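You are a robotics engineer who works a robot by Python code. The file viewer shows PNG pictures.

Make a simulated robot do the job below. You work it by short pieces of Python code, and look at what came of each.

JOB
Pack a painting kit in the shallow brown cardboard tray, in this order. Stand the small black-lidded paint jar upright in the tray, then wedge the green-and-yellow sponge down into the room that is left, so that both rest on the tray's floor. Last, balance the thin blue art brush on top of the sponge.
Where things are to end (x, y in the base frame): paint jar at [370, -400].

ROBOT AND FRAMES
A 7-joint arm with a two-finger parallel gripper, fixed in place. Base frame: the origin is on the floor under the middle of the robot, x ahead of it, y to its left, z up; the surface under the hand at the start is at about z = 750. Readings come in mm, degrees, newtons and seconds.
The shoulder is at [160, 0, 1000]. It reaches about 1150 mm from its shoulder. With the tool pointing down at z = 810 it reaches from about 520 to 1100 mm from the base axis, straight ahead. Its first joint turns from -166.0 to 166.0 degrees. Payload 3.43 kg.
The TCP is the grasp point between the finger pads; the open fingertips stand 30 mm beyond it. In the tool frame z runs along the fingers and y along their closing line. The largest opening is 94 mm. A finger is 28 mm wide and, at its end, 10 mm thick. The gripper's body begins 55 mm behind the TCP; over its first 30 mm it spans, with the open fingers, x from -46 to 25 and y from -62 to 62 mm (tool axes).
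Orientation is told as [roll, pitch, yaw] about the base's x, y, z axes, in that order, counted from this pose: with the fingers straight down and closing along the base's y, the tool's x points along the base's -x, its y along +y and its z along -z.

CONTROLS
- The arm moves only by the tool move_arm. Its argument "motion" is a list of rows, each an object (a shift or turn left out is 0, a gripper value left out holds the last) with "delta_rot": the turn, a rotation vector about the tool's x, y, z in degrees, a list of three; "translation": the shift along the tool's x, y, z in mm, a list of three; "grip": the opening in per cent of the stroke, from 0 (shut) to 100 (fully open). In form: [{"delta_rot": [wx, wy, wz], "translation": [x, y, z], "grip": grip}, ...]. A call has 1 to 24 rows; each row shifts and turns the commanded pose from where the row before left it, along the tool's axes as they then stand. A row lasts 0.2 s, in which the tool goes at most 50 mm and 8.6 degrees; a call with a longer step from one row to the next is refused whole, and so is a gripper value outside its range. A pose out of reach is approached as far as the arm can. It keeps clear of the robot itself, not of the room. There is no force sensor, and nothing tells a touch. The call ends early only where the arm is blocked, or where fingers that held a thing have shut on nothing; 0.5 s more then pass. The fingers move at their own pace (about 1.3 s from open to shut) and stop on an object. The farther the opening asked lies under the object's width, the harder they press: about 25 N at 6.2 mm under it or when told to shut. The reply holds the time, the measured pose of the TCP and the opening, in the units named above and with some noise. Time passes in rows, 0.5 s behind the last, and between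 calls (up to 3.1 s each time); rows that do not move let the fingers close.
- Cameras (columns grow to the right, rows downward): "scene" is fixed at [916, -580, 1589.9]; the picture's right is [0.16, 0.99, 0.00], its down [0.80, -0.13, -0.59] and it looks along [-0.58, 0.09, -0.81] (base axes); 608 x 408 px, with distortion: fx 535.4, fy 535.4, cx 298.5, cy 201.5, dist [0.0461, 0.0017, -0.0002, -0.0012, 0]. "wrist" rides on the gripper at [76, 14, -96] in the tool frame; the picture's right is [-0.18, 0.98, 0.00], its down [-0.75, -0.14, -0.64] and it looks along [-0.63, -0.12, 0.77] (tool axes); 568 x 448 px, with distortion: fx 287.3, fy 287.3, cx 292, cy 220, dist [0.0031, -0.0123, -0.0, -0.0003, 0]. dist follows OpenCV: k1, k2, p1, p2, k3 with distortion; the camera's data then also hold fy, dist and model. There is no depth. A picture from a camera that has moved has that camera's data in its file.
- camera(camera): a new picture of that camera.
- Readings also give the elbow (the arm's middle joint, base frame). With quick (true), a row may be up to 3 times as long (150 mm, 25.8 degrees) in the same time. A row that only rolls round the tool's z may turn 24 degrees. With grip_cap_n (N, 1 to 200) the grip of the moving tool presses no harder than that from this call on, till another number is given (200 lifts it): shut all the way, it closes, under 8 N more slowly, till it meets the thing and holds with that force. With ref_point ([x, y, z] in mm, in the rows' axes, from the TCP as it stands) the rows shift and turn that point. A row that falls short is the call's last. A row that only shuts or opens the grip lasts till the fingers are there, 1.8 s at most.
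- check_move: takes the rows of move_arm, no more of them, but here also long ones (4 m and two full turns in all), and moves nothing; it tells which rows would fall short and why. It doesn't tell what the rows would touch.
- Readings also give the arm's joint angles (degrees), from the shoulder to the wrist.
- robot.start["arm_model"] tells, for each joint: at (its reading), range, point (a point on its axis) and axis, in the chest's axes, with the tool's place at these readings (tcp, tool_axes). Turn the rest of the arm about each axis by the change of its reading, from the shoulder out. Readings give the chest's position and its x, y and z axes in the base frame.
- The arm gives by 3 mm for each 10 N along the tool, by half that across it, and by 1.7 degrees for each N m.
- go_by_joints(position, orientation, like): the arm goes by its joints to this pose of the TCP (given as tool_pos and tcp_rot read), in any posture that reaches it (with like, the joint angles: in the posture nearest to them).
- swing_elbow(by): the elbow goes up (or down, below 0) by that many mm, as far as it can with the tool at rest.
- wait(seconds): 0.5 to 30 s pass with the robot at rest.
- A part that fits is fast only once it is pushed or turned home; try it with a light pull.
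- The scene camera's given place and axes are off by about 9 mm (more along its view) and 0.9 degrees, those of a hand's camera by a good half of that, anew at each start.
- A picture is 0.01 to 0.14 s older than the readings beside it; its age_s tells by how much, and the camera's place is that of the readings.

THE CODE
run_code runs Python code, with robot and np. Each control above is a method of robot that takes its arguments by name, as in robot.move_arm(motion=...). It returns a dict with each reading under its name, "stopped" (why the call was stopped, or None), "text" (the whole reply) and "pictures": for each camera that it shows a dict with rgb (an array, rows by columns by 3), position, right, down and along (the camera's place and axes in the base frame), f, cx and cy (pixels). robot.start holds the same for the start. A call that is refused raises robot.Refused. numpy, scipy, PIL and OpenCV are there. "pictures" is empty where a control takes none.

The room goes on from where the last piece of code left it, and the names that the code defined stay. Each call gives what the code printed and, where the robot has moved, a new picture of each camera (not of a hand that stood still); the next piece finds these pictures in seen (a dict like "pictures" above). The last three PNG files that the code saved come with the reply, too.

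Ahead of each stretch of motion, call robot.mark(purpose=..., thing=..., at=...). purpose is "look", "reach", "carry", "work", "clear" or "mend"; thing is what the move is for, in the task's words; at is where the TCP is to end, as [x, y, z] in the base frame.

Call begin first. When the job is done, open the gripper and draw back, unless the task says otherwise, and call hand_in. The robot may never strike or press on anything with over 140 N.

Request:
begin()

```text
The code runs in /workdir/runs/start0.
time: 0.0
tool_pos: [314.7, -397.9, 1093.6]
tcp_rot: [-0.1, 0.0, 0.0]
finger_gap: 94.2
joint angles: [68.2, -1.3, -0.6, 123.6, 0.0, 57.7, -68.7]
elbow: [170.8, -25.8, 1498.0]
chest position: [160.9, -0.0, 998.4]
chest axes: [[1.0, -0.0004, -0.0003], [0.0004, 1.0, 0.0], [0.0003, 0.0, 1.0]]
at 0 s; pictures: scene, wrist
```

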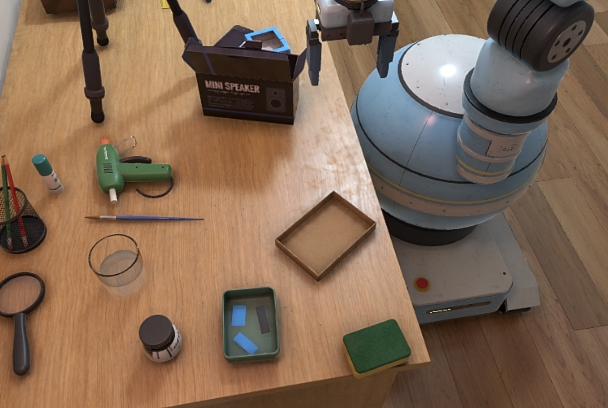

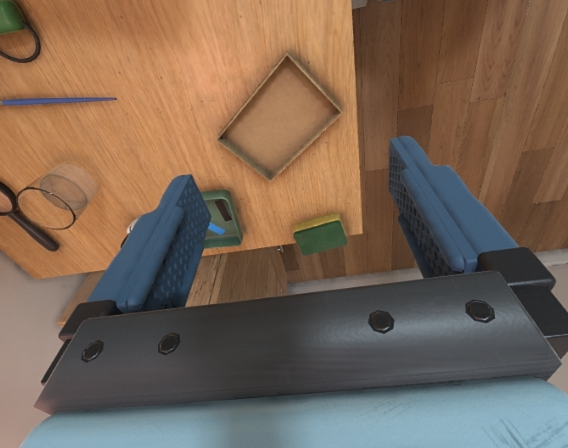

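```python
import cv2, json
from PIL import Image
S=robot.start
print(S.keys())
for k,v in S.items():
    if k not in('pictures',): print(k,v)
for n,p in S['pictures'].items():
    print(n,{k:v for k,v in p.items() if k!='rgb'})
def crop(p,box,s,name):
    im=Image.fromarray(p['rgb'] if isinstance(p,dict) else p).crop(box)
    im=im.resize((int(im.width*s),int(im.height*s)),Image.BICUBIC); im.save(name)
crop(S['pictures']['scene'],(0,0,608,408),2.5,'a.png')
crop(S['pictures']['wrist'],(0,0,568,448),2.5,'b.png')
```

```text
dict_keys(['stopped', 'text', 'time', 'tool_pos', 'tcp_rot', 'finger_gap', 'joint angles', 'elbow', 'chest position', 'chest axes', 'pictures', 'arm_model'])
stopped None
text time: 0.0
tool_pos: [314.7, -397.9, 1093.6]
tcp_rot: [-0.1, 0.0, 0.0]
finger_gap: 94.2
joint angles: [68.2, -1.3, -0.6, 123.6, 0.0, 57.7, -68.7]
elbow: [170.8, -25.8, 1498.0]
chest position: [160.9, -0.0, 998.4]
chest axes: [[1.0, -0.0004, -0.0003], [0.0004, 1.0, 0.0], [0.0003, 0.0, 1.0]]
time 0.0
tool_pos [314.7, -397.9, 1093.6]
tcp_rot [-0.1, 0.0, 0.0]
finger_gap 94.2
joint angles [68.2, -1.3, -0.6, 123.6, 0.0, 57.7, -68.7]
elbow [170.8, -25.8, 1498.0]
chest position [160.9, -0.0, 998.4]
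chest axes [[1.0, -0.0004, -0.0003], [0.0004, 1.0, 0.0], [0.0003, 0.0, 1.0]]
arm_model {'at': [68.16, -1.33, -0.59, 123.65, -0.02, 57.68, -68.72], 'range': [[-164.0, 164.0], [-84.0, 118.0], [-147.0, 147.0], [2.0, 147.0], [-164.0, 164.0], [-115.0, 115.0], [-172.0, 172.0]], 'point': [[-0.3, 0.0, -158.5], [-0.3, 0.0, 1.5], [-1.7, 3.2, 150.9], [10.7, -29.2, 500.6], [62.3, -161.9, 461.3], [154.4, -398.5, 300.7], [154.4, -398.5, 230.7]], 'axis': [[0.0003, 0.0, -1.0], [0.9282, 0.372, 0.0003], [-0.009, 0.0216, 0.9997], [0.932, 0.3624, 0.0006], [0.3066, -0.7876, -0.5345], [0.932, 0.3626, 0.0002], [0.0003, -0.0001, -1.0]], 'slides': [False, False, False, False, False, False, False], 'tcp': [154.5, -398.5, 95.7], 'tool_axes': [[-1.0, 0.0003, -0.0003], [0.0003, 1.0, -0.0001], [0.0003, -0.0001, -1.0]]}
scene {'position': array([ 916. , -580. , 1589.9]), 'right': array([0.1615, 0.9869, 0.    ]), 'down': array([ 0.7997, -0.1309, -0.586 ]), 'along': array([-0.5783,  0.0946, -0.8103]), 'f': 535.4, 'cx': 298.5, 'cy': 201.5, 'fy': 535.4, 'dist': array([ 0.0461,  0.0017, -0.0002, -0.0012,  0.    ]), 'model': 'radial', 'age_s': 0.089}
wrist {'position': array([ 237.9, -384.9, 1188.1]), 'right': array([ 0.1853,  0.9827, -0.0019]), 'down': array([ 0.7548, -0.1411,  0.6407]), 'along': array([ 0.6293, -0.1202, -0.7678]), 'f': 287.3, 'cx': 292.0, 'cy': 220.0, 'fy': 287.3, 'dist': array([ 0.0031, -0.0123, -0.    , -0.0003,  0.    ]), 'model': 'radial', 'age_s': 0.102}
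at 0 s; pictures: a.png, b.png
```

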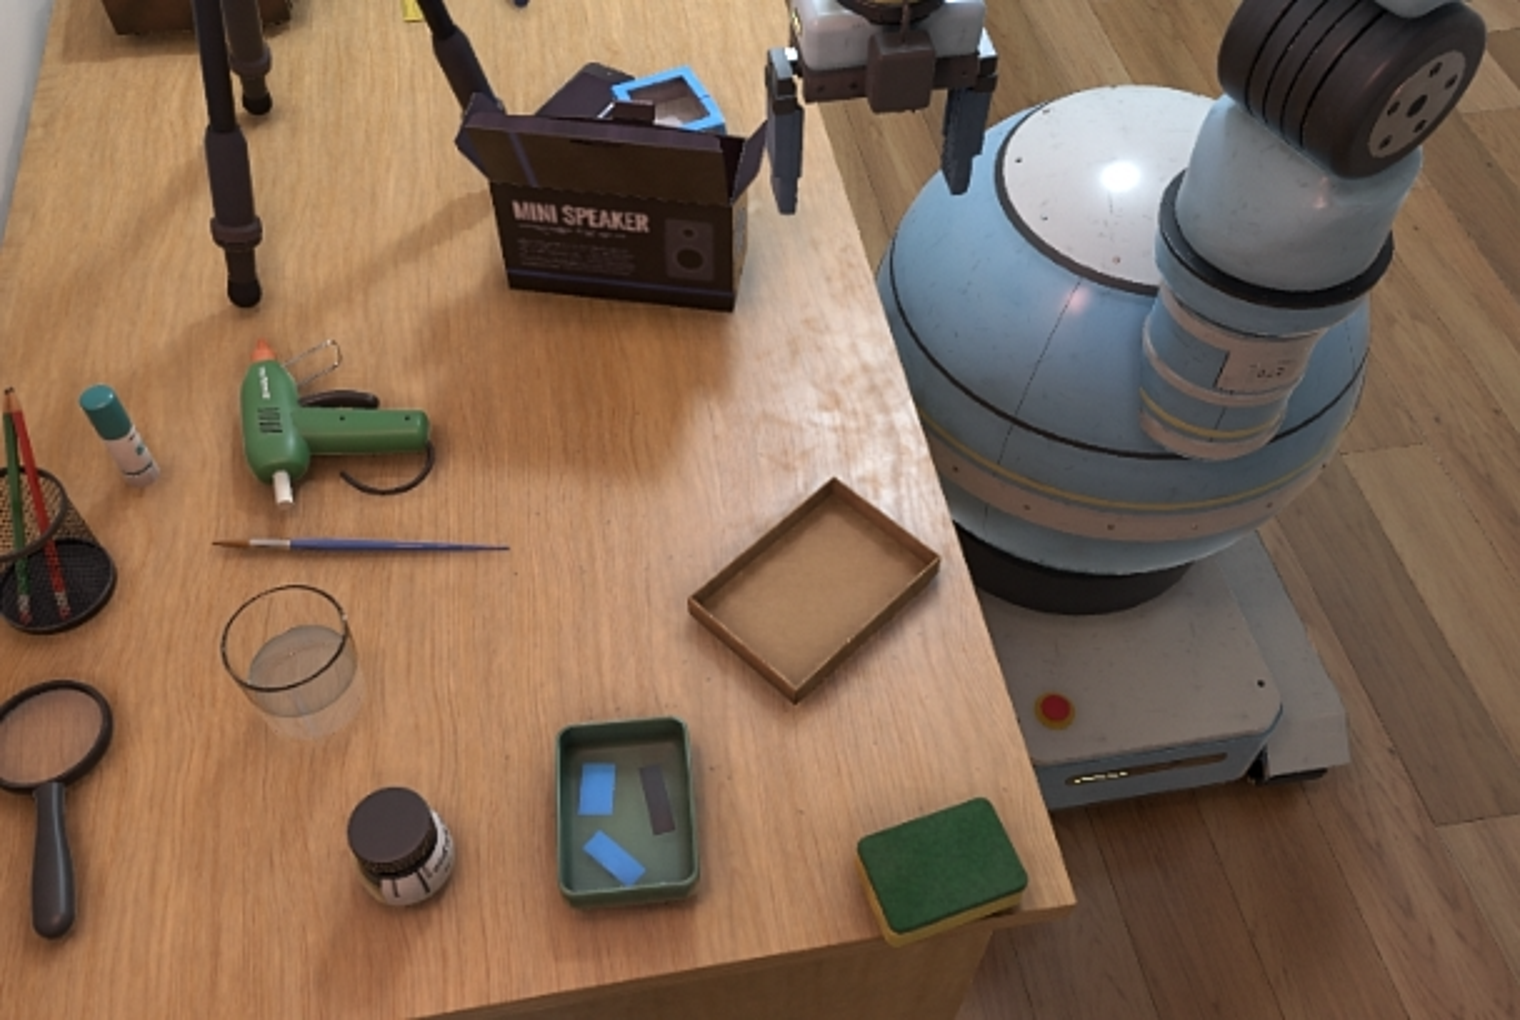

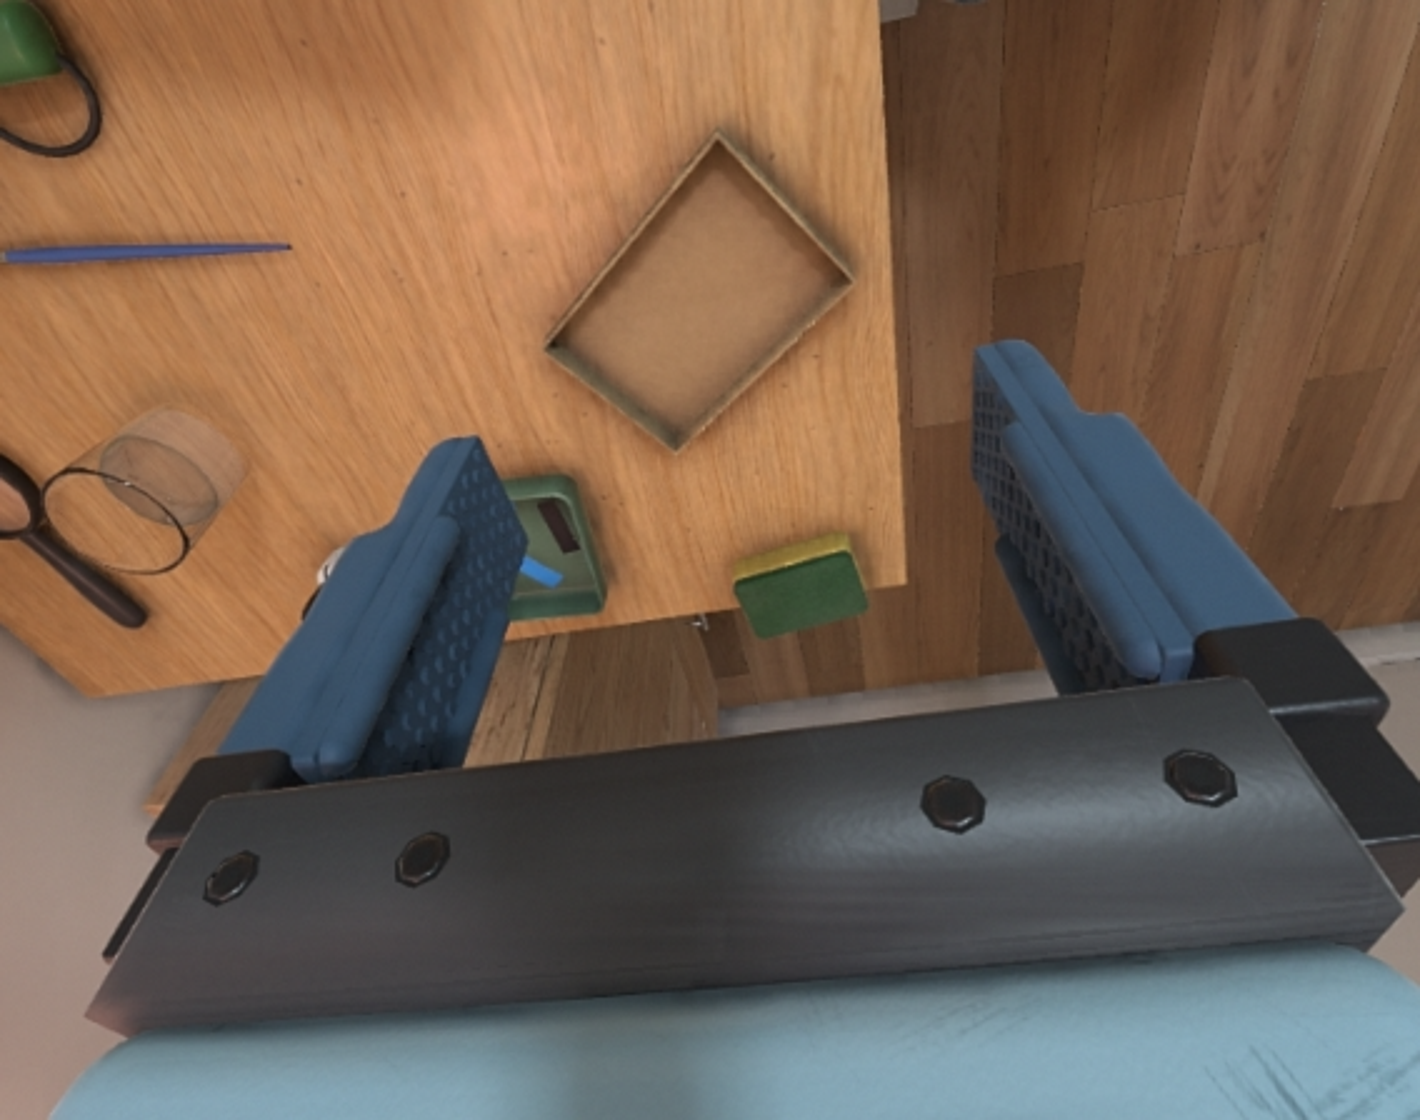

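```python
from scipy.spatial.transform import Rotation as Rot
from scipy.optimize import least_squares
def snap(cam,n=6):
    ps=[robot.camera(camera=cam) for i in range(n)]
    p=dict(ps[-1]['pictures'][cam])
    p['rgb']=np.mean([q['pictures'][cam]['rgb'].astype(float) for q in ps],0).round().astype(np.uint8)
    for k in ('position','right','down','along'):
        p[k]=np.mean([q['pictures'][cam][k] for q in ps],0)
    if 'tool_pos' in ps[-1]:
        p['tool_pos']=np.mean([q['tool_pos'] for q in ps],0); p['tcp_rot']=np.mean([q['tcp_rot'] for q in ps],0)
    return p
def Km(p): return np.array([[p['f'],0,p['cx']],[0,p['fy'],p['cy']],[0,0,1.]])
def Rm(p): return np.array([p['right'],p['down'],p['along']])
def ray(p,uv):
    n=cv2.undistortPoints(np.array([[uv]],float),Km(p),np.array(p['dist'],float))[0,0]
    d=Rm(p).T@np.array([n[0],n[1],1]); return d/np.linalg.norm(d)
def onz(p,uv,z):
    d=ray(p,uv); o=np.array(p['position']); return o+d*(z-o[2])/d[2]
def proj(p,X):
    X=np.atleast_2d(np.array(X,float)); Xc=(X-p['position'])@Rm(p).T
    return cv2.projectPoints(Xc,np.zeros(3),np.zeros(3),Km(p),np.array(p['dist'],float))[0][:,0]
def tri(obs):
    A=np.zeros((3,3));b=np.zeros(3)
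    for p,uv in obs:
        d=ray(p,uv);M=np.eye(3)-np.outer(d,d);A+=M;b+=M@p['position']
    X=np.linalg.solve(A,b)
    return X,[proj(p,X)[0]-uv for p,uv in obs]
def zoom(p,box,s,name,marks=None):
    x0,y0,x1,y1=box
    im=cv2.resize(p['rgb'][y0:y1,x0:x1],None,fx=s,fy=s,interpolation=cv2.INTER_CUBIC).copy()
    f=lambda u,v:(int(round((u-x0+.5)*s-.5)),int(round((v-y0+.5)*s-.5)))
    for u in range((x0//10+1)*10,x1,10):
        a=f(u,y0); cv2.line(im,(a[0],0),(a[0],8),(255,255,255),1); cv2.putText(im,str(u),(a[0]-12,20),0,.4,(255,255,255),1)
    for v in range((y0//10+1)*10,y1,10):
        a=f(x0,v); cv2.line(im,(0,a[1]),(8,a[1]),(255,255,255),1); cv2.putText(im,str(v),(10,a[1]+4),0,.4,(255,255,255),1)
    if marks:
        for m in marks:
            pts=np.array([f(*q) for q in m],np.int32)
            if len(pts)==1: cv2.drawMarker(im,tuple(int(t) for t in pts[0]),(0,255,255),0,12,1)
            else: cv2.polylines(im,[pts],True,(0,255,255),1,cv2.LINE_AA)
    Image.fromarray(im).save(name)
np.set_printoptions(precision=2,suppress=True)
s0=snap('scene');w0=snap('wrist')
print(s0.get('tool_pos'),w0['position'])
zoom(s0,(265,180,390,290),9,'a.png')
zoom(w0,(205,40,365,195),7,'b.png')
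zoom(s0,(325,300,440,390),9,'c.png')
```

```text
None [ 237.9 -384.9 1188.1]
at 0 s; pictures: a.png, b.png, c.png
```

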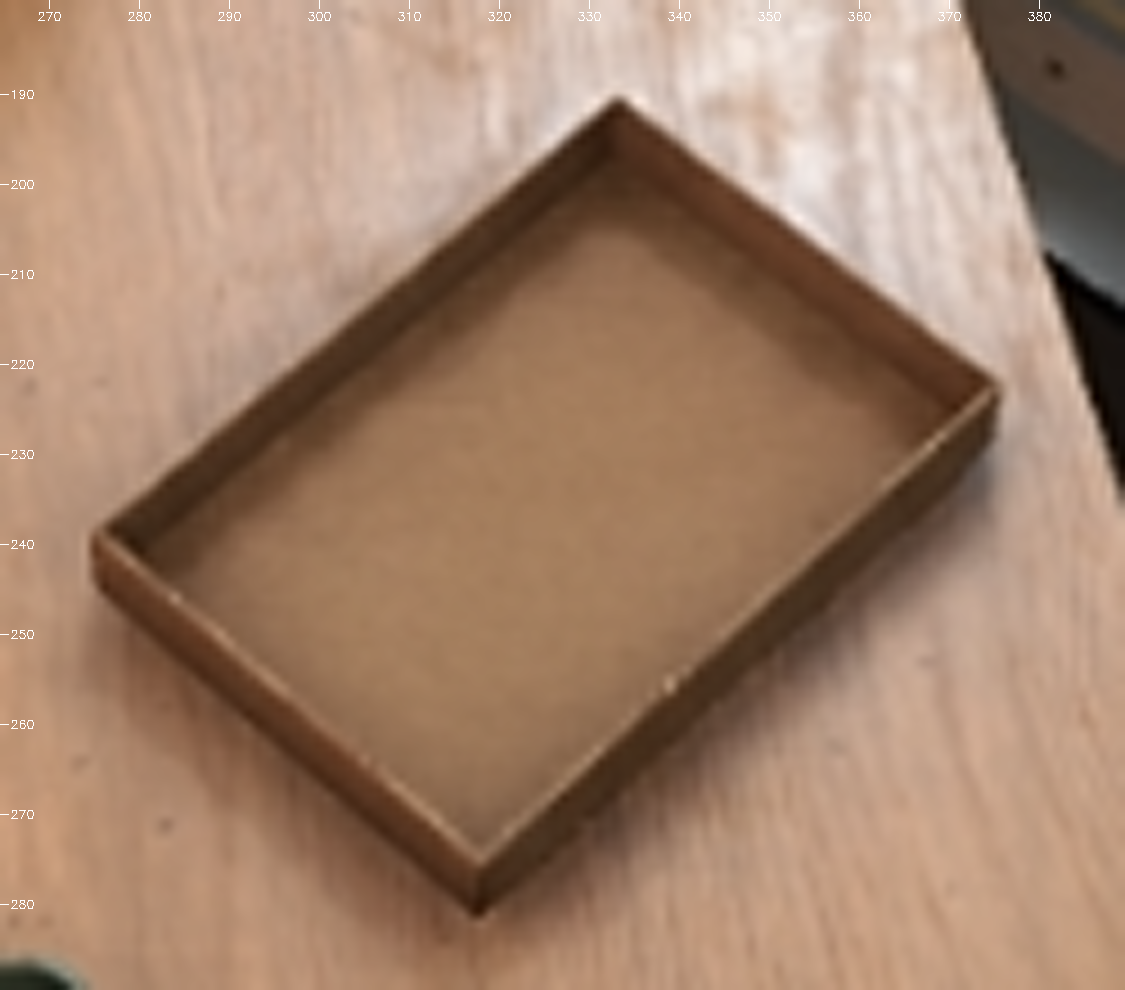

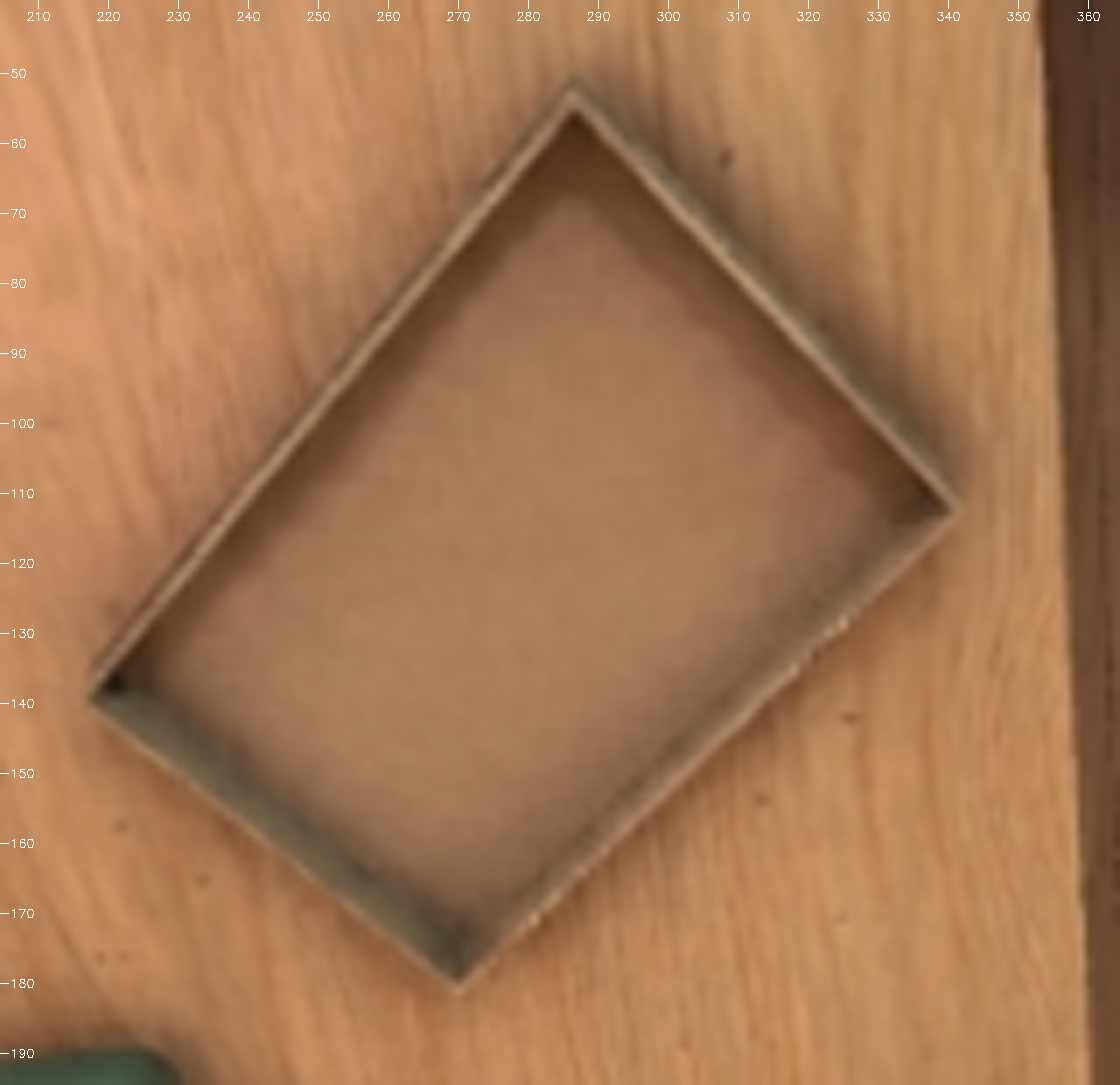

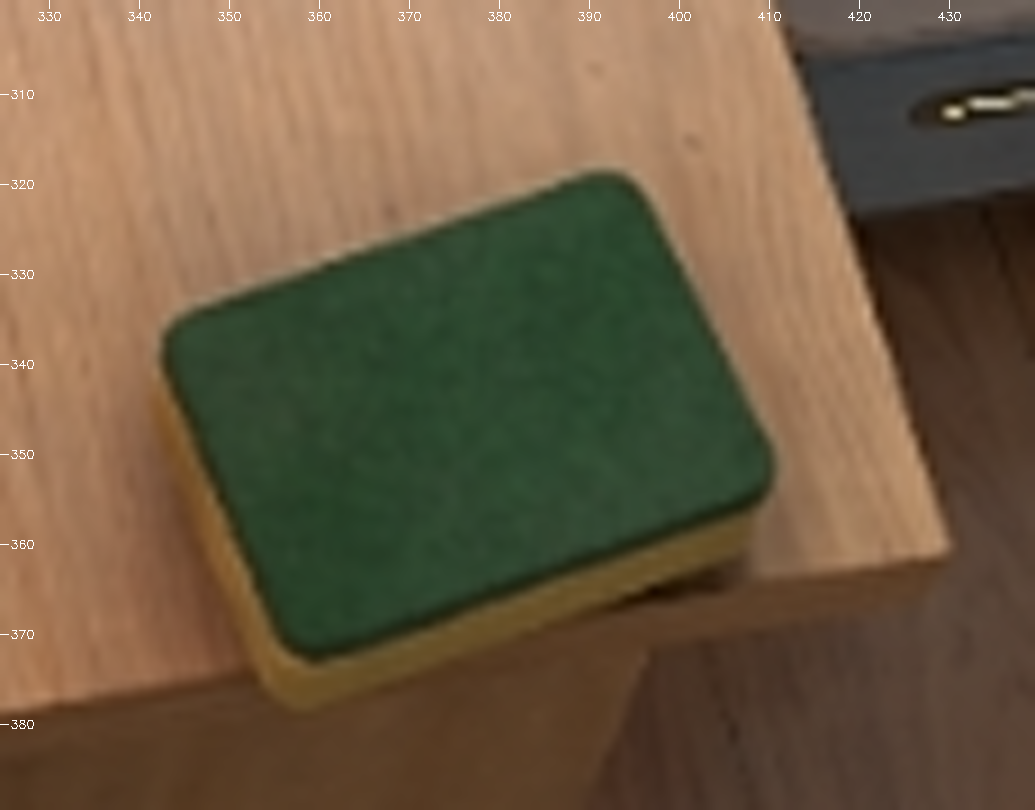

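```python
def zz(box,s,pts): return [np.array([(x+.5)/s-.5+box[0],(y+.5)/s-.5+box[1]]) for x,y in pts]
ts=zz((265,180),9,[(619,95),(1003,386),(478,868),(90,533)])
tw=zz((205,40),7,[(573,86),(963,510),(458,996),(84,697)])
T=[]
for a,b in zip(ts,tw):
    X,r=tri([(s0,a),(w0,b)]);T.append(X);print(X,r, onz(s0,a,770),onz(w0,b,770))
T=np.array(T);print(np.linalg.norm(T-np.roll(T,1,0),axis=1))
# specks on the table
sp_s=zz((265,180),9,[(166,824),(82,762),(836,748),(927,661)])
sp_w=zz((205,40),7,[(202,880),(121,826),(763,799),(851,718)])
for a,b in zip(sp_s,sp_w): print(tri([(s0,a),(w0,b)]))
print(tri([(s0,zz((325,300),9,[(951,550)])[0]),(w0,(362,233))]))
zoom(s0,(120,300,205,380),11,'a.png')
zoom(w0,(280,200,375,265),11,'b.png')
zoom(s0,(75,195,215,245),10,'c.png')
```

```text
[ 306.46 -408.79  757.31] [array([1.36, 0.12]), array([-2.05, -0.22])] [ 315.03 -413.94  770.  ] [ 305.14 -405.59  770.  ]
[ 396.7  -345.2   763.18] [array([ 2.31, -0.2 ]), array([-2.95, -0.14])] [ 400.7  -351.44  770.  ] [ 395.12 -341.69  770.  ]
[ 491.26 -474.53  767.4 ] [array([1.45, 0.18]), array([-1.5 , -0.11])] [ 491.85 -477.28  770.  ] [ 490.37 -471.54  770.  ]
[ 402.4  -538.23  763.57] [array([0.92, 0.27]), array([-1.19, -0.12])] [ 405.56 -540.14  770.  ] [ 400.42 -534.2   770.  ]
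[161.23 110.55 160.27 109.41]
(array([ 460.29, -532.13,  745.76]), [array([0.66, 0.16]), array([-0.75, -0.06])])
(array([ 443.13, -546.89,  744.72]), [array([0.47, 0.13]), array([-0.57, -0.05])])
(array([ 464.27, -395.04,  744.37]), [array([ 1.96, -0.  ]), array([-2.11, -0.15])])
(array([ 447.52, -372.12,  744.34]), [array([ 2.05, -0.08]), array([-2.29, -0.15])])
(array([ 657.49, -321.69,  748.91]), [array([ 2.44, -0.3 ]), array([-1.91, -0.22])])
at 0 s; pictures: a.png, b.png, c.png
```

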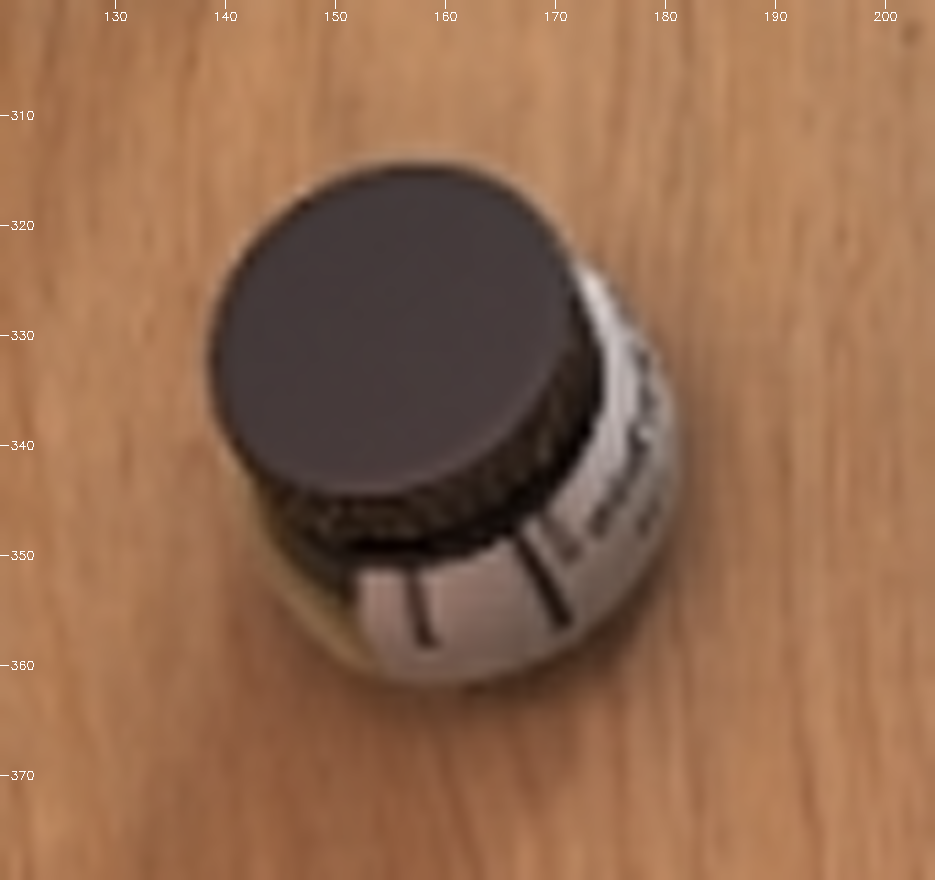

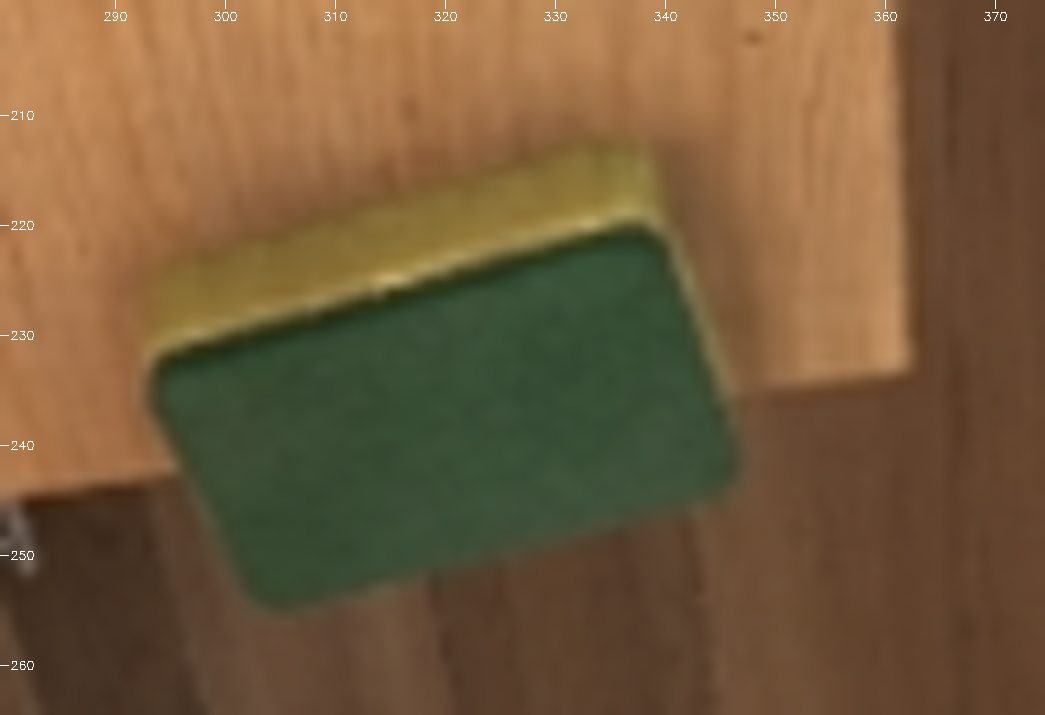

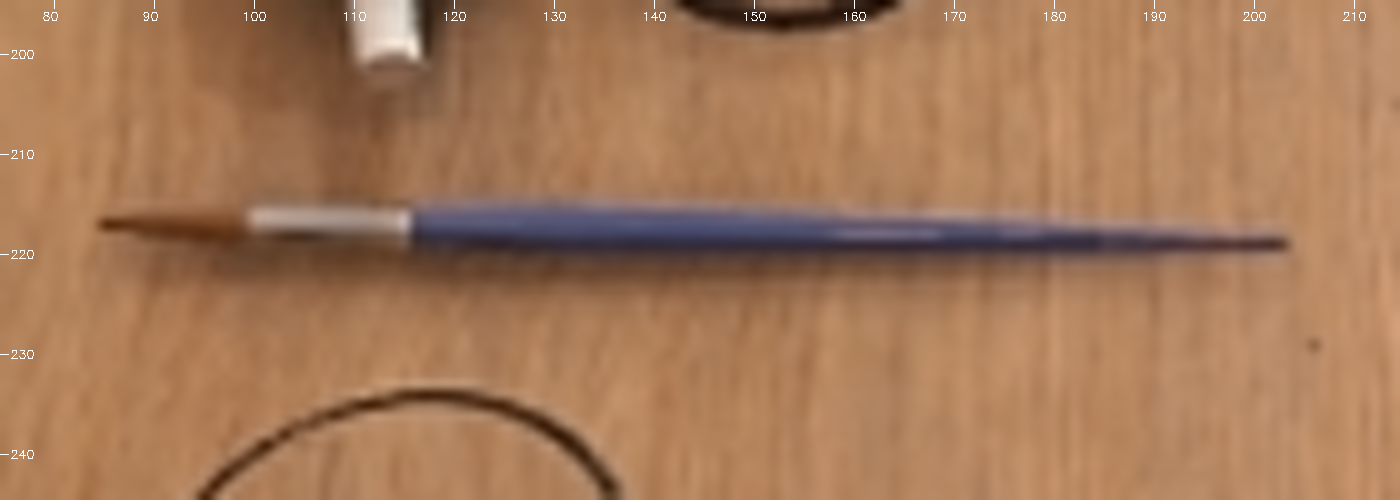

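```python
def ortho(p,xr,yr,z,res=1.0):
    xs=np.arange(xr[0],xr[1],res);ys=np.arange(yr[0],yr[1],res)
    X,Y=np.meshgrid(xs,ys,indexing='ij')
    P=np.stack([X.ravel(),Y.ravel(),np.full(X.size,z)],1)
    Xc=(P-p['position'])@Rm(p).T
    x=Xc[:,0]/Xc[:,2];y=Xc[:,1]/Xc[:,2];r2=x*x+y*y
    k1,k2,p1,p2,k3=p['dist']
    g=1+k1*r2+k2*r2*r2
    u=p['f']*(x*g+2*p1*x*y+p2*(r2+2*x*x))+p['cx'];v=p['fy']*(y*g+p1*(r2+2*y*y)+2*p2*x*y)+p['cy']
    bad=(Xc[:,2]<1)|(r2>2.5);u[bad]=-10;v[bad]=-10
    return cv2.remap(p['rgb'],u.reshape(X.shape).astype(np.float32),v.reshape(X.shape).astype(np.float32),cv2.INTER_CUBIC)
def ortho_save(p,xr,yr,z,res,name,step=50,polys=None):
    im=ortho(p,xr,yr,z,res).copy()
    for x in range(int(np.ceil(xr[0]/step))*step,int(xr[1]),step):
        i=int((x-xr[0])/res);cv2.line(im,(0,i),(10,i),(255,255,255));cv2.putText(im,str(x),(12,i+4),0,.4,(255,255,255))
    for y in range(int(np.ceil(yr[0]/step))*step,int(yr[1]),step):
        j=int((y-yr[0])/res);cv2.line(im,(j,0),(j,10),(255,255,255));cv2.putText(im,str(y),(j-15,22),0,.4,(255,255,255))
    for m in polys or []:
        pts=np.array([[(q[1]-yr[0])/res*16,(q[0]-xr[0])/res*16] for q in m]).round().astype(np.int32)
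        cv2.polylines(im,[pts],True,(0,255,255),1,cv2.LINE_AA,4)
    Image.fromarray(im).save(name)
ortho_save(s0,(150,750),(-1000,-280),750,.6,'a.png')
ortho_save(w0,(150,750),(-1000,-280),750,.6,'b.png')
zoom(s0,(295,0,410,95),10,'c.png')
```

```text
at 0 s; pictures: a.png, b.png, c.png
```

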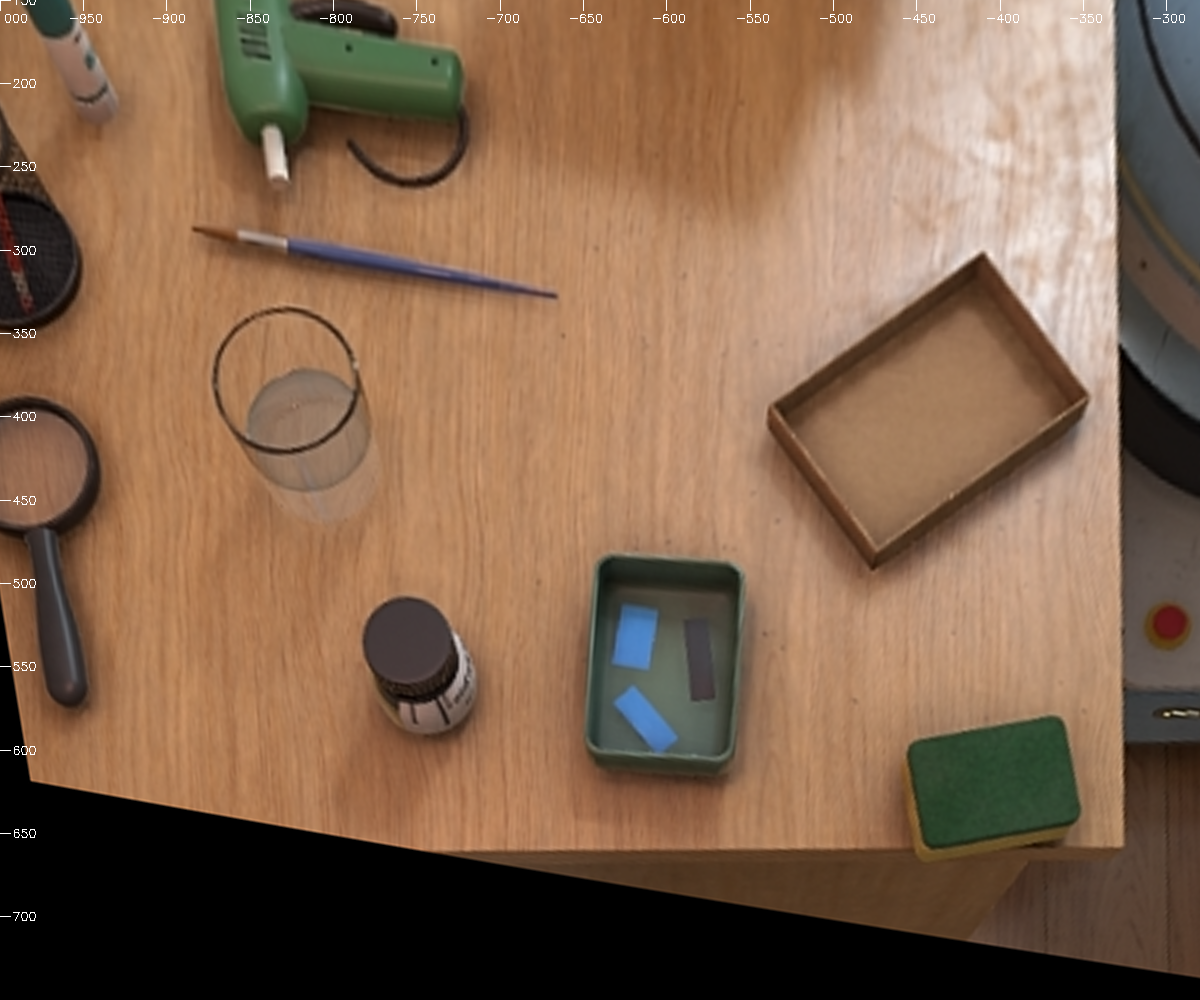

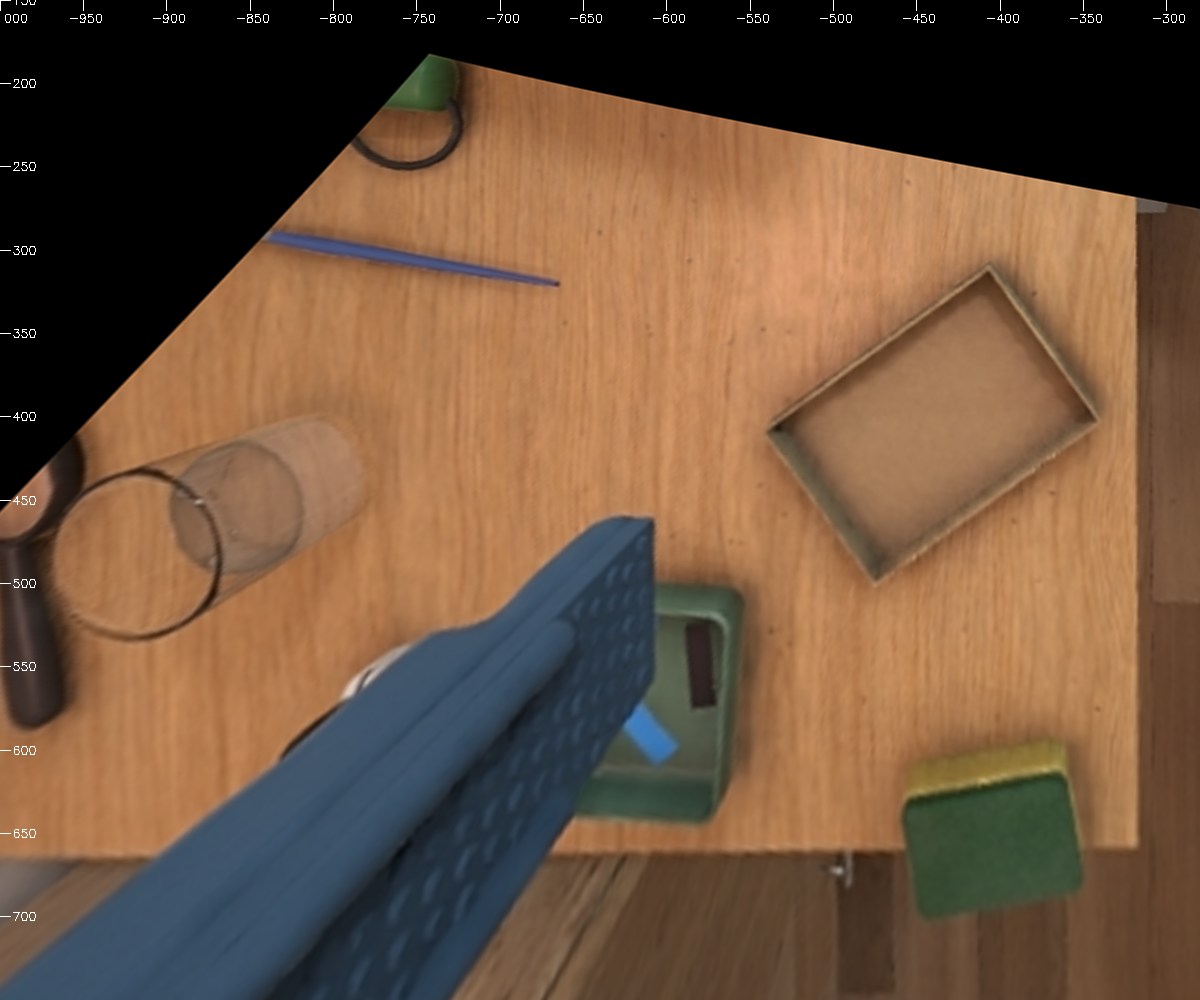

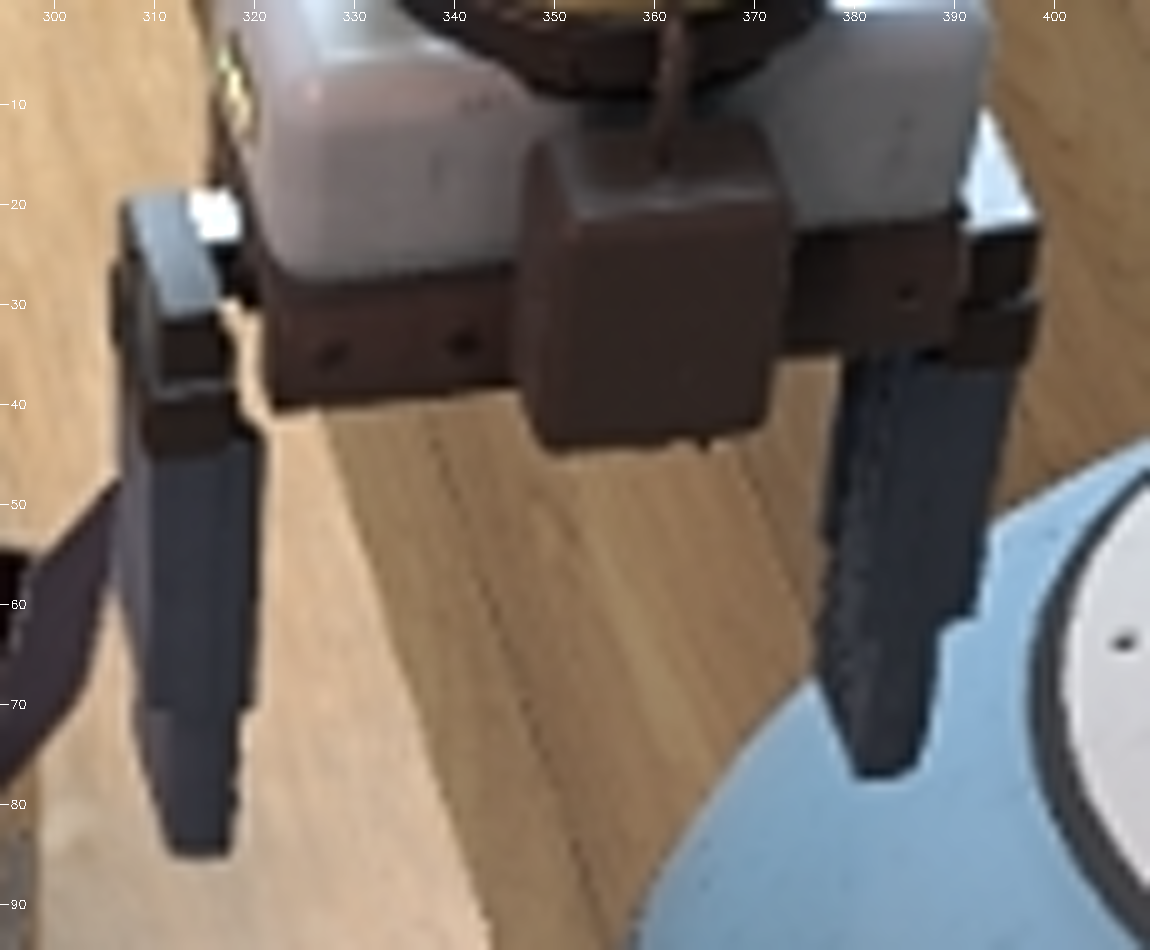

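```python
R0=np.diag([-1.,1,-1])
def Rt(rpy): return Rot.from_euler('xyz',rpy,degrees=True).as_matrix()@R0
cur={'tool_pos':np.array(S['tool_pos']),'tcp_rot':np.array(S['tcp_rot']),'finger_gap':S['finger_gap']}
def tips(st):
    g=st['finger_gap']/2;out=[]
    for s in(-1,1):
        L=np.array([[-14,s*g,30],[14,s*g,30],[14,s*(g+10),30],[-14,s*(g+10),30]])
        out.append(np.array(st['tool_pos'])+L@Rt(st['tcp_rot']).T)
    return out
zoom(s0,(295,30,410,100),10,'a.png',[proj(s0,t) for t in tips(cur)])
zoom(w0,(130,120,460,300),4,'b.png',[proj(w0,t) for t in tips(cur)])
print(Rt(cur['tcp_rot']).T@(w0['position']-cur['tool_pos']), Rm(w0)@Rt(cur['tcp_rot']))
r=robot.camera(camera='wrist');print(r.keys(),r['text'])
```

```text
[ 76.8   12.84 -94.52] [[-0.19  0.98  0.  ]
 [-0.75 -0.14 -0.64]
 [-0.63 -0.12  0.77]]
dict_keys(['stopped', 'text', 'taken', 'pictures']) taken
at 0 s; pictures: a.png, b.png
```

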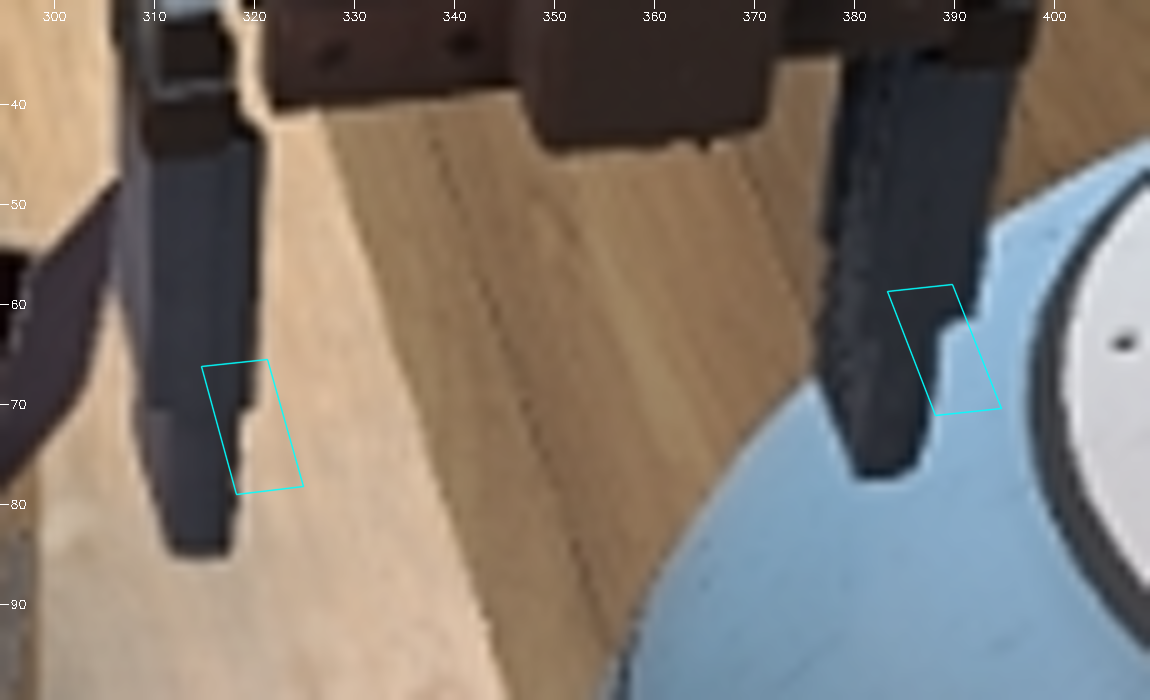

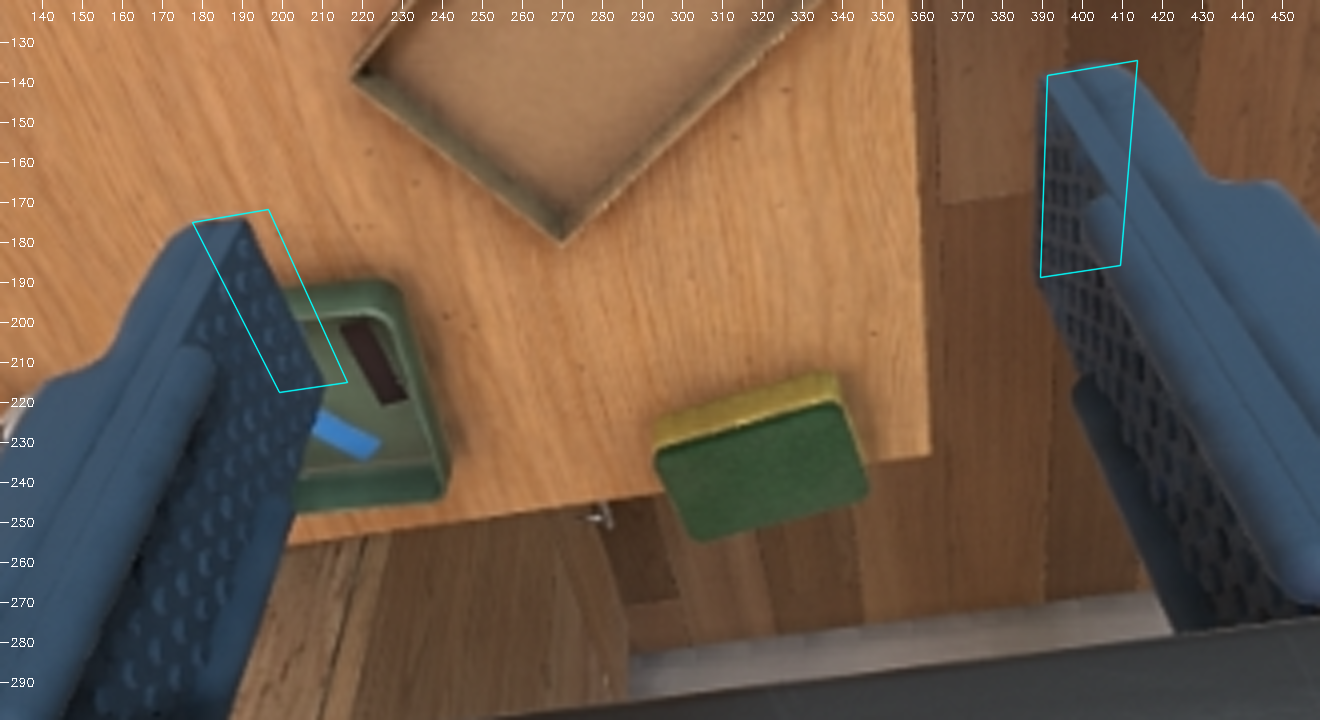

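```python
def speck(p,uv,r=3):
    g=cv2.cvtColor(p['rgb'],cv2.COLOR_RGB2GRAY).astype(np.float32)
    u0,v0=int(round(uv[0])),int(round(uv[1]));h=10
    pa=cv2.resize(g[v0-h:v0+h+1,u0-h:u0+h+1],None,fx=8,fy=8,interpolation=cv2.INTER_CUBIC)
    d=cv2.GaussianBlur(pa,(0,0),5)-cv2.GaussianBlur(pa,(0,0),16)
    yy,xx=np.mgrid[:d.shape[0],:d.shape[1]];U=(xx+.5)/8-.5+u0-h;V=(yy+.5)/8-.5+v0-h
    d[(U-uv[0])**2+(V-uv[1])**2>r*r]=99
    i=np.unravel_index(d.argmin(),d.shape);return np.array([U[i],V[i]]),d[i]
o2=lambda q:[150+q[1]*.6,-1000+q[0]*.6,750]
prs=[((563,336),(565,323)),((683,276),(690,260)),((765,633),(773,631)),((777,521),(783,514)),((753,490),(758,484)),((1083,710),(1099,709))]
PICS={'s0':s0,'w0':w0}
PTS={} # name: (zkey, [(pic,uv)])
for i,(a,b) in enumerate(prs):
    ua,da=speck(s0,proj(s0,o2(a))[0],2);ub,db=speck(w0,proj(w0,o2(b))[0],2);print(ua,da,ub,db)
    PTS['sp%d'%i]=('table',[('s0',ua),('w0',ub)])
for i in(2,3):
    ua,da=speck(s0,sp_s[i],1.5);ub,db=speck(w0,sp_w[i],1.5);print(ua,da,ub,db);PTS['sq%d'%i]=('table',[('s0',ua),('w0',ub)])
PTS['corner']=('table',[('s0',zz((325,300),9,[(951,550)])[0]),('w0',zz((280,200),11,[(912,370)])[0])])
for i in range(4): PTS['T%d'%i]=('rim',[('s0',ts[i]),('w0',tw[i])])
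PTS['btip']=(None,[('s0',zz((75,195),10,[(1289,244)])[0]),('w0',proj(w0,o2((559,284)))[0])])
tp=tips(cur)
KN=[] # known pts (pic, X, uv, sigma)
for X,q in zip([tp[0][0],tp[0][3],tp[1][0],tp[1][3]],zz((295,30),10,[(232,556),(168,561),(856,482),(920,476)])): KN.append(('s0',X,q,1.0))
for X,q in zip([tp[0][1],tp[0][0],tp[1][1],tp[1][0]],zz((130,120),4,[(245,216),(325,386),(1040,76),(1036,281)])): KN.append(('w0',X,q,2.0))
def corr(p,c):
    q=dict(p);R=Rm(p);q['position']=p['position']+R.T@c[:3]
    U,_,Vt=np.linalg.svd(R);R=U@Vt
    R2=Rot.from_rotvec(np.radians(c[3:6])).as_matrix()@R
    q['right'],q['down'],q['along']=R2;return q
CAL={'s':np.zeros(6),'w':np.zeros(6)}
def BA(verbose=True,tz_sig=3):
    names=list(PTS);zk=sorted({PTS[n][0] for n in names if PTS[n][0]});wp=[k for k in PICS if k[0]=='w']
    X0=[tri([(PICS[k],uv) for k,uv in PTS[n][1]])[0] for n in names]
    x0=np.r_[CAL['s'],CAL['w'],[np.mean([X[2] for X,n in zip(X0,names) if PTS[n][0]==k]) for k in zk],np.zeros(6*len(wp)),np.ravel(X0)]
    def un(x):
        o=12+len(zk)
        cams={k:corr(p,x[:6] if k[0]=='s' else x[6:12]+x[o+6*wp.index(k):o+6*wp.index(k)+6]) for k,p in PICS.items()}
        return cams,dict(zip(zk,x[12:o])),x[o:o+6*len(wp)].reshape(-1,6),x[o+6*len(wp):].reshape(-1,3)
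    def f(x):
        cams,zs,e,X=un(x);r=[x[:3]/[5,5,8],x[3:6]/.55,x[6:9]/3,x[9:12]/.35,[(zs['table']-750)/tz_sig],(e/[.4,.4,.4,.08,.08,.08]).ravel()]
        for n,P in zip(names,X):
            for k,uv in PTS[n][1]: r.append((proj(cams[k],P)[0]-uv)/.5)
            if PTS[n][0]: r.append([(P[2]-zs[PTS[n][0]])/.1])
        for k,P,uv,sg in KN: r.append((proj(cams[k],P)[0]-uv)/sg)
        return np.concatenate(r)
    sol=least_squares(f,x0,loss='soft_l1',f_scale=2)
    cams,zs,e,X=un(sol.x);CAL['s']=sol.x[:6];CAL['w']=sol.x[6:12]
    print(CAL,zs,sol.cost)
    if verbose:
        for n,P in zip(names,X): print(n,P,[(k,(proj(cams[k],P)[0]-uv).round(1).tolist()) for k,uv in PTS[n][1]])
        for k,P,uv,sg in KN: print(k,proj(cams[k],P)[0]-uv)
    return cams,zs,dict(zip(names,X))
C,ZS,XP=BA()
```

```text
[205.81 229.06] -13.046158 [126.56 113.31] -10.986465
[242.94 208.44] -10.274963 [160.69  77.31] -15.4257965
[284.31 307.06] -11.745499 [241.06 198.69] -9.838081
[282.94 271.31] -9.216888 [233.44 165.31] -7.408455
[273.31 264.31] -6.444229 [221.81 157.56] -8.51886
[401.56 315.31] -7.7690125 [348.06 202.94] -9.229355
[357.56 262.56] -6.2669067 [313.31 153.81] -10.977974
[368.56 253.19] -8.346237 [326.19 142.19] -12.084068
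{'s': array([ 5.95, -0.48, -8.43, -0.52, -0.21, -0.22]), 'w': array([ 1.13, -0.38,  2.71, -0.21, -0.21, -0.28])} {'rim': np.float64(772.3957928051905), 'table': np.float64(751.98365381065)} 6.77067990859991
sp0 [ 341.95 -653.53  751.98] [('s0', [-0.0, -0.0]), ('w0', [0.0, 0.0])]
sp1 [ 305.61 -579.88  751.98] [('s0', [-0.2, -0.1]), ('w0', [0.1, 0.0])]
sp2 [ 524.45 -531.8   751.99] [('s0', [-0.1, 0.1]), ('w0', [0.1, -0.1])]
sp3 [ 455.72 -523.88  751.99] [('s0', [-0.1, 0.1]), ('w0', [0.1, -0.1])]
sp4 [ 438.49 -538.56  751.98] [('s0', [0.1, -0.0]), ('w0', [-0.1, 0.0])]
sp5 [ 571.99 -338.49  751.98] [('s0', [-0.1, -0.0]), ('w0', [0.1, 0.0])]
sq2 [ 460.33 -388.23  751.98] [('s0', [-0.1, 0.0]), ('w0', [0.1, -0.0])]
sq3 [ 444.34 -364.58  751.98] [('s0', [-0.5, 0.0]), ('w0', [0.4, 0.0])]
corner [ 654.41 -314.96  751.98] [('s0', [0.1, -0.1]), ('w0', [-0.1, 0.1])]
T0 [ 305.11 -401.66  772.39] [('s0', [-0.1, -0.5]), ('w0', [0.1, 0.2])]
T1 [ 393.87 -338.82  772.4 ] [('s0', [0.1, 0.0]), ('w0', [-0.1, -0.0])]
T2 [ 486.57 -466.94  772.4 ] [('s0', [0.1, 0.3]), ('w0', [-0.1, -0.3])]
T3 [ 398.3  -529.13  772.39] [('s0', [0.5, 0.1]), ('w0', [-0.4, 0.0])]
btip [ 319.04 -656.15  753.18] [('s0', [0.1, 0.1]), ('w0', [-0.1, 0.0])]
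s0 [ 0.34 -0.22]
s0 [0.05 0.03]
s0 [0.19 0.04]
s0 [ 0.32 -0.12]
w0 [ 0.02 -0.31]
w0 [0.92 1.18]
w0 [-0.49 -0.28]
w0 [-0.87 -0.11]
at 0 s; pictures: none, as the robot has not moved
```

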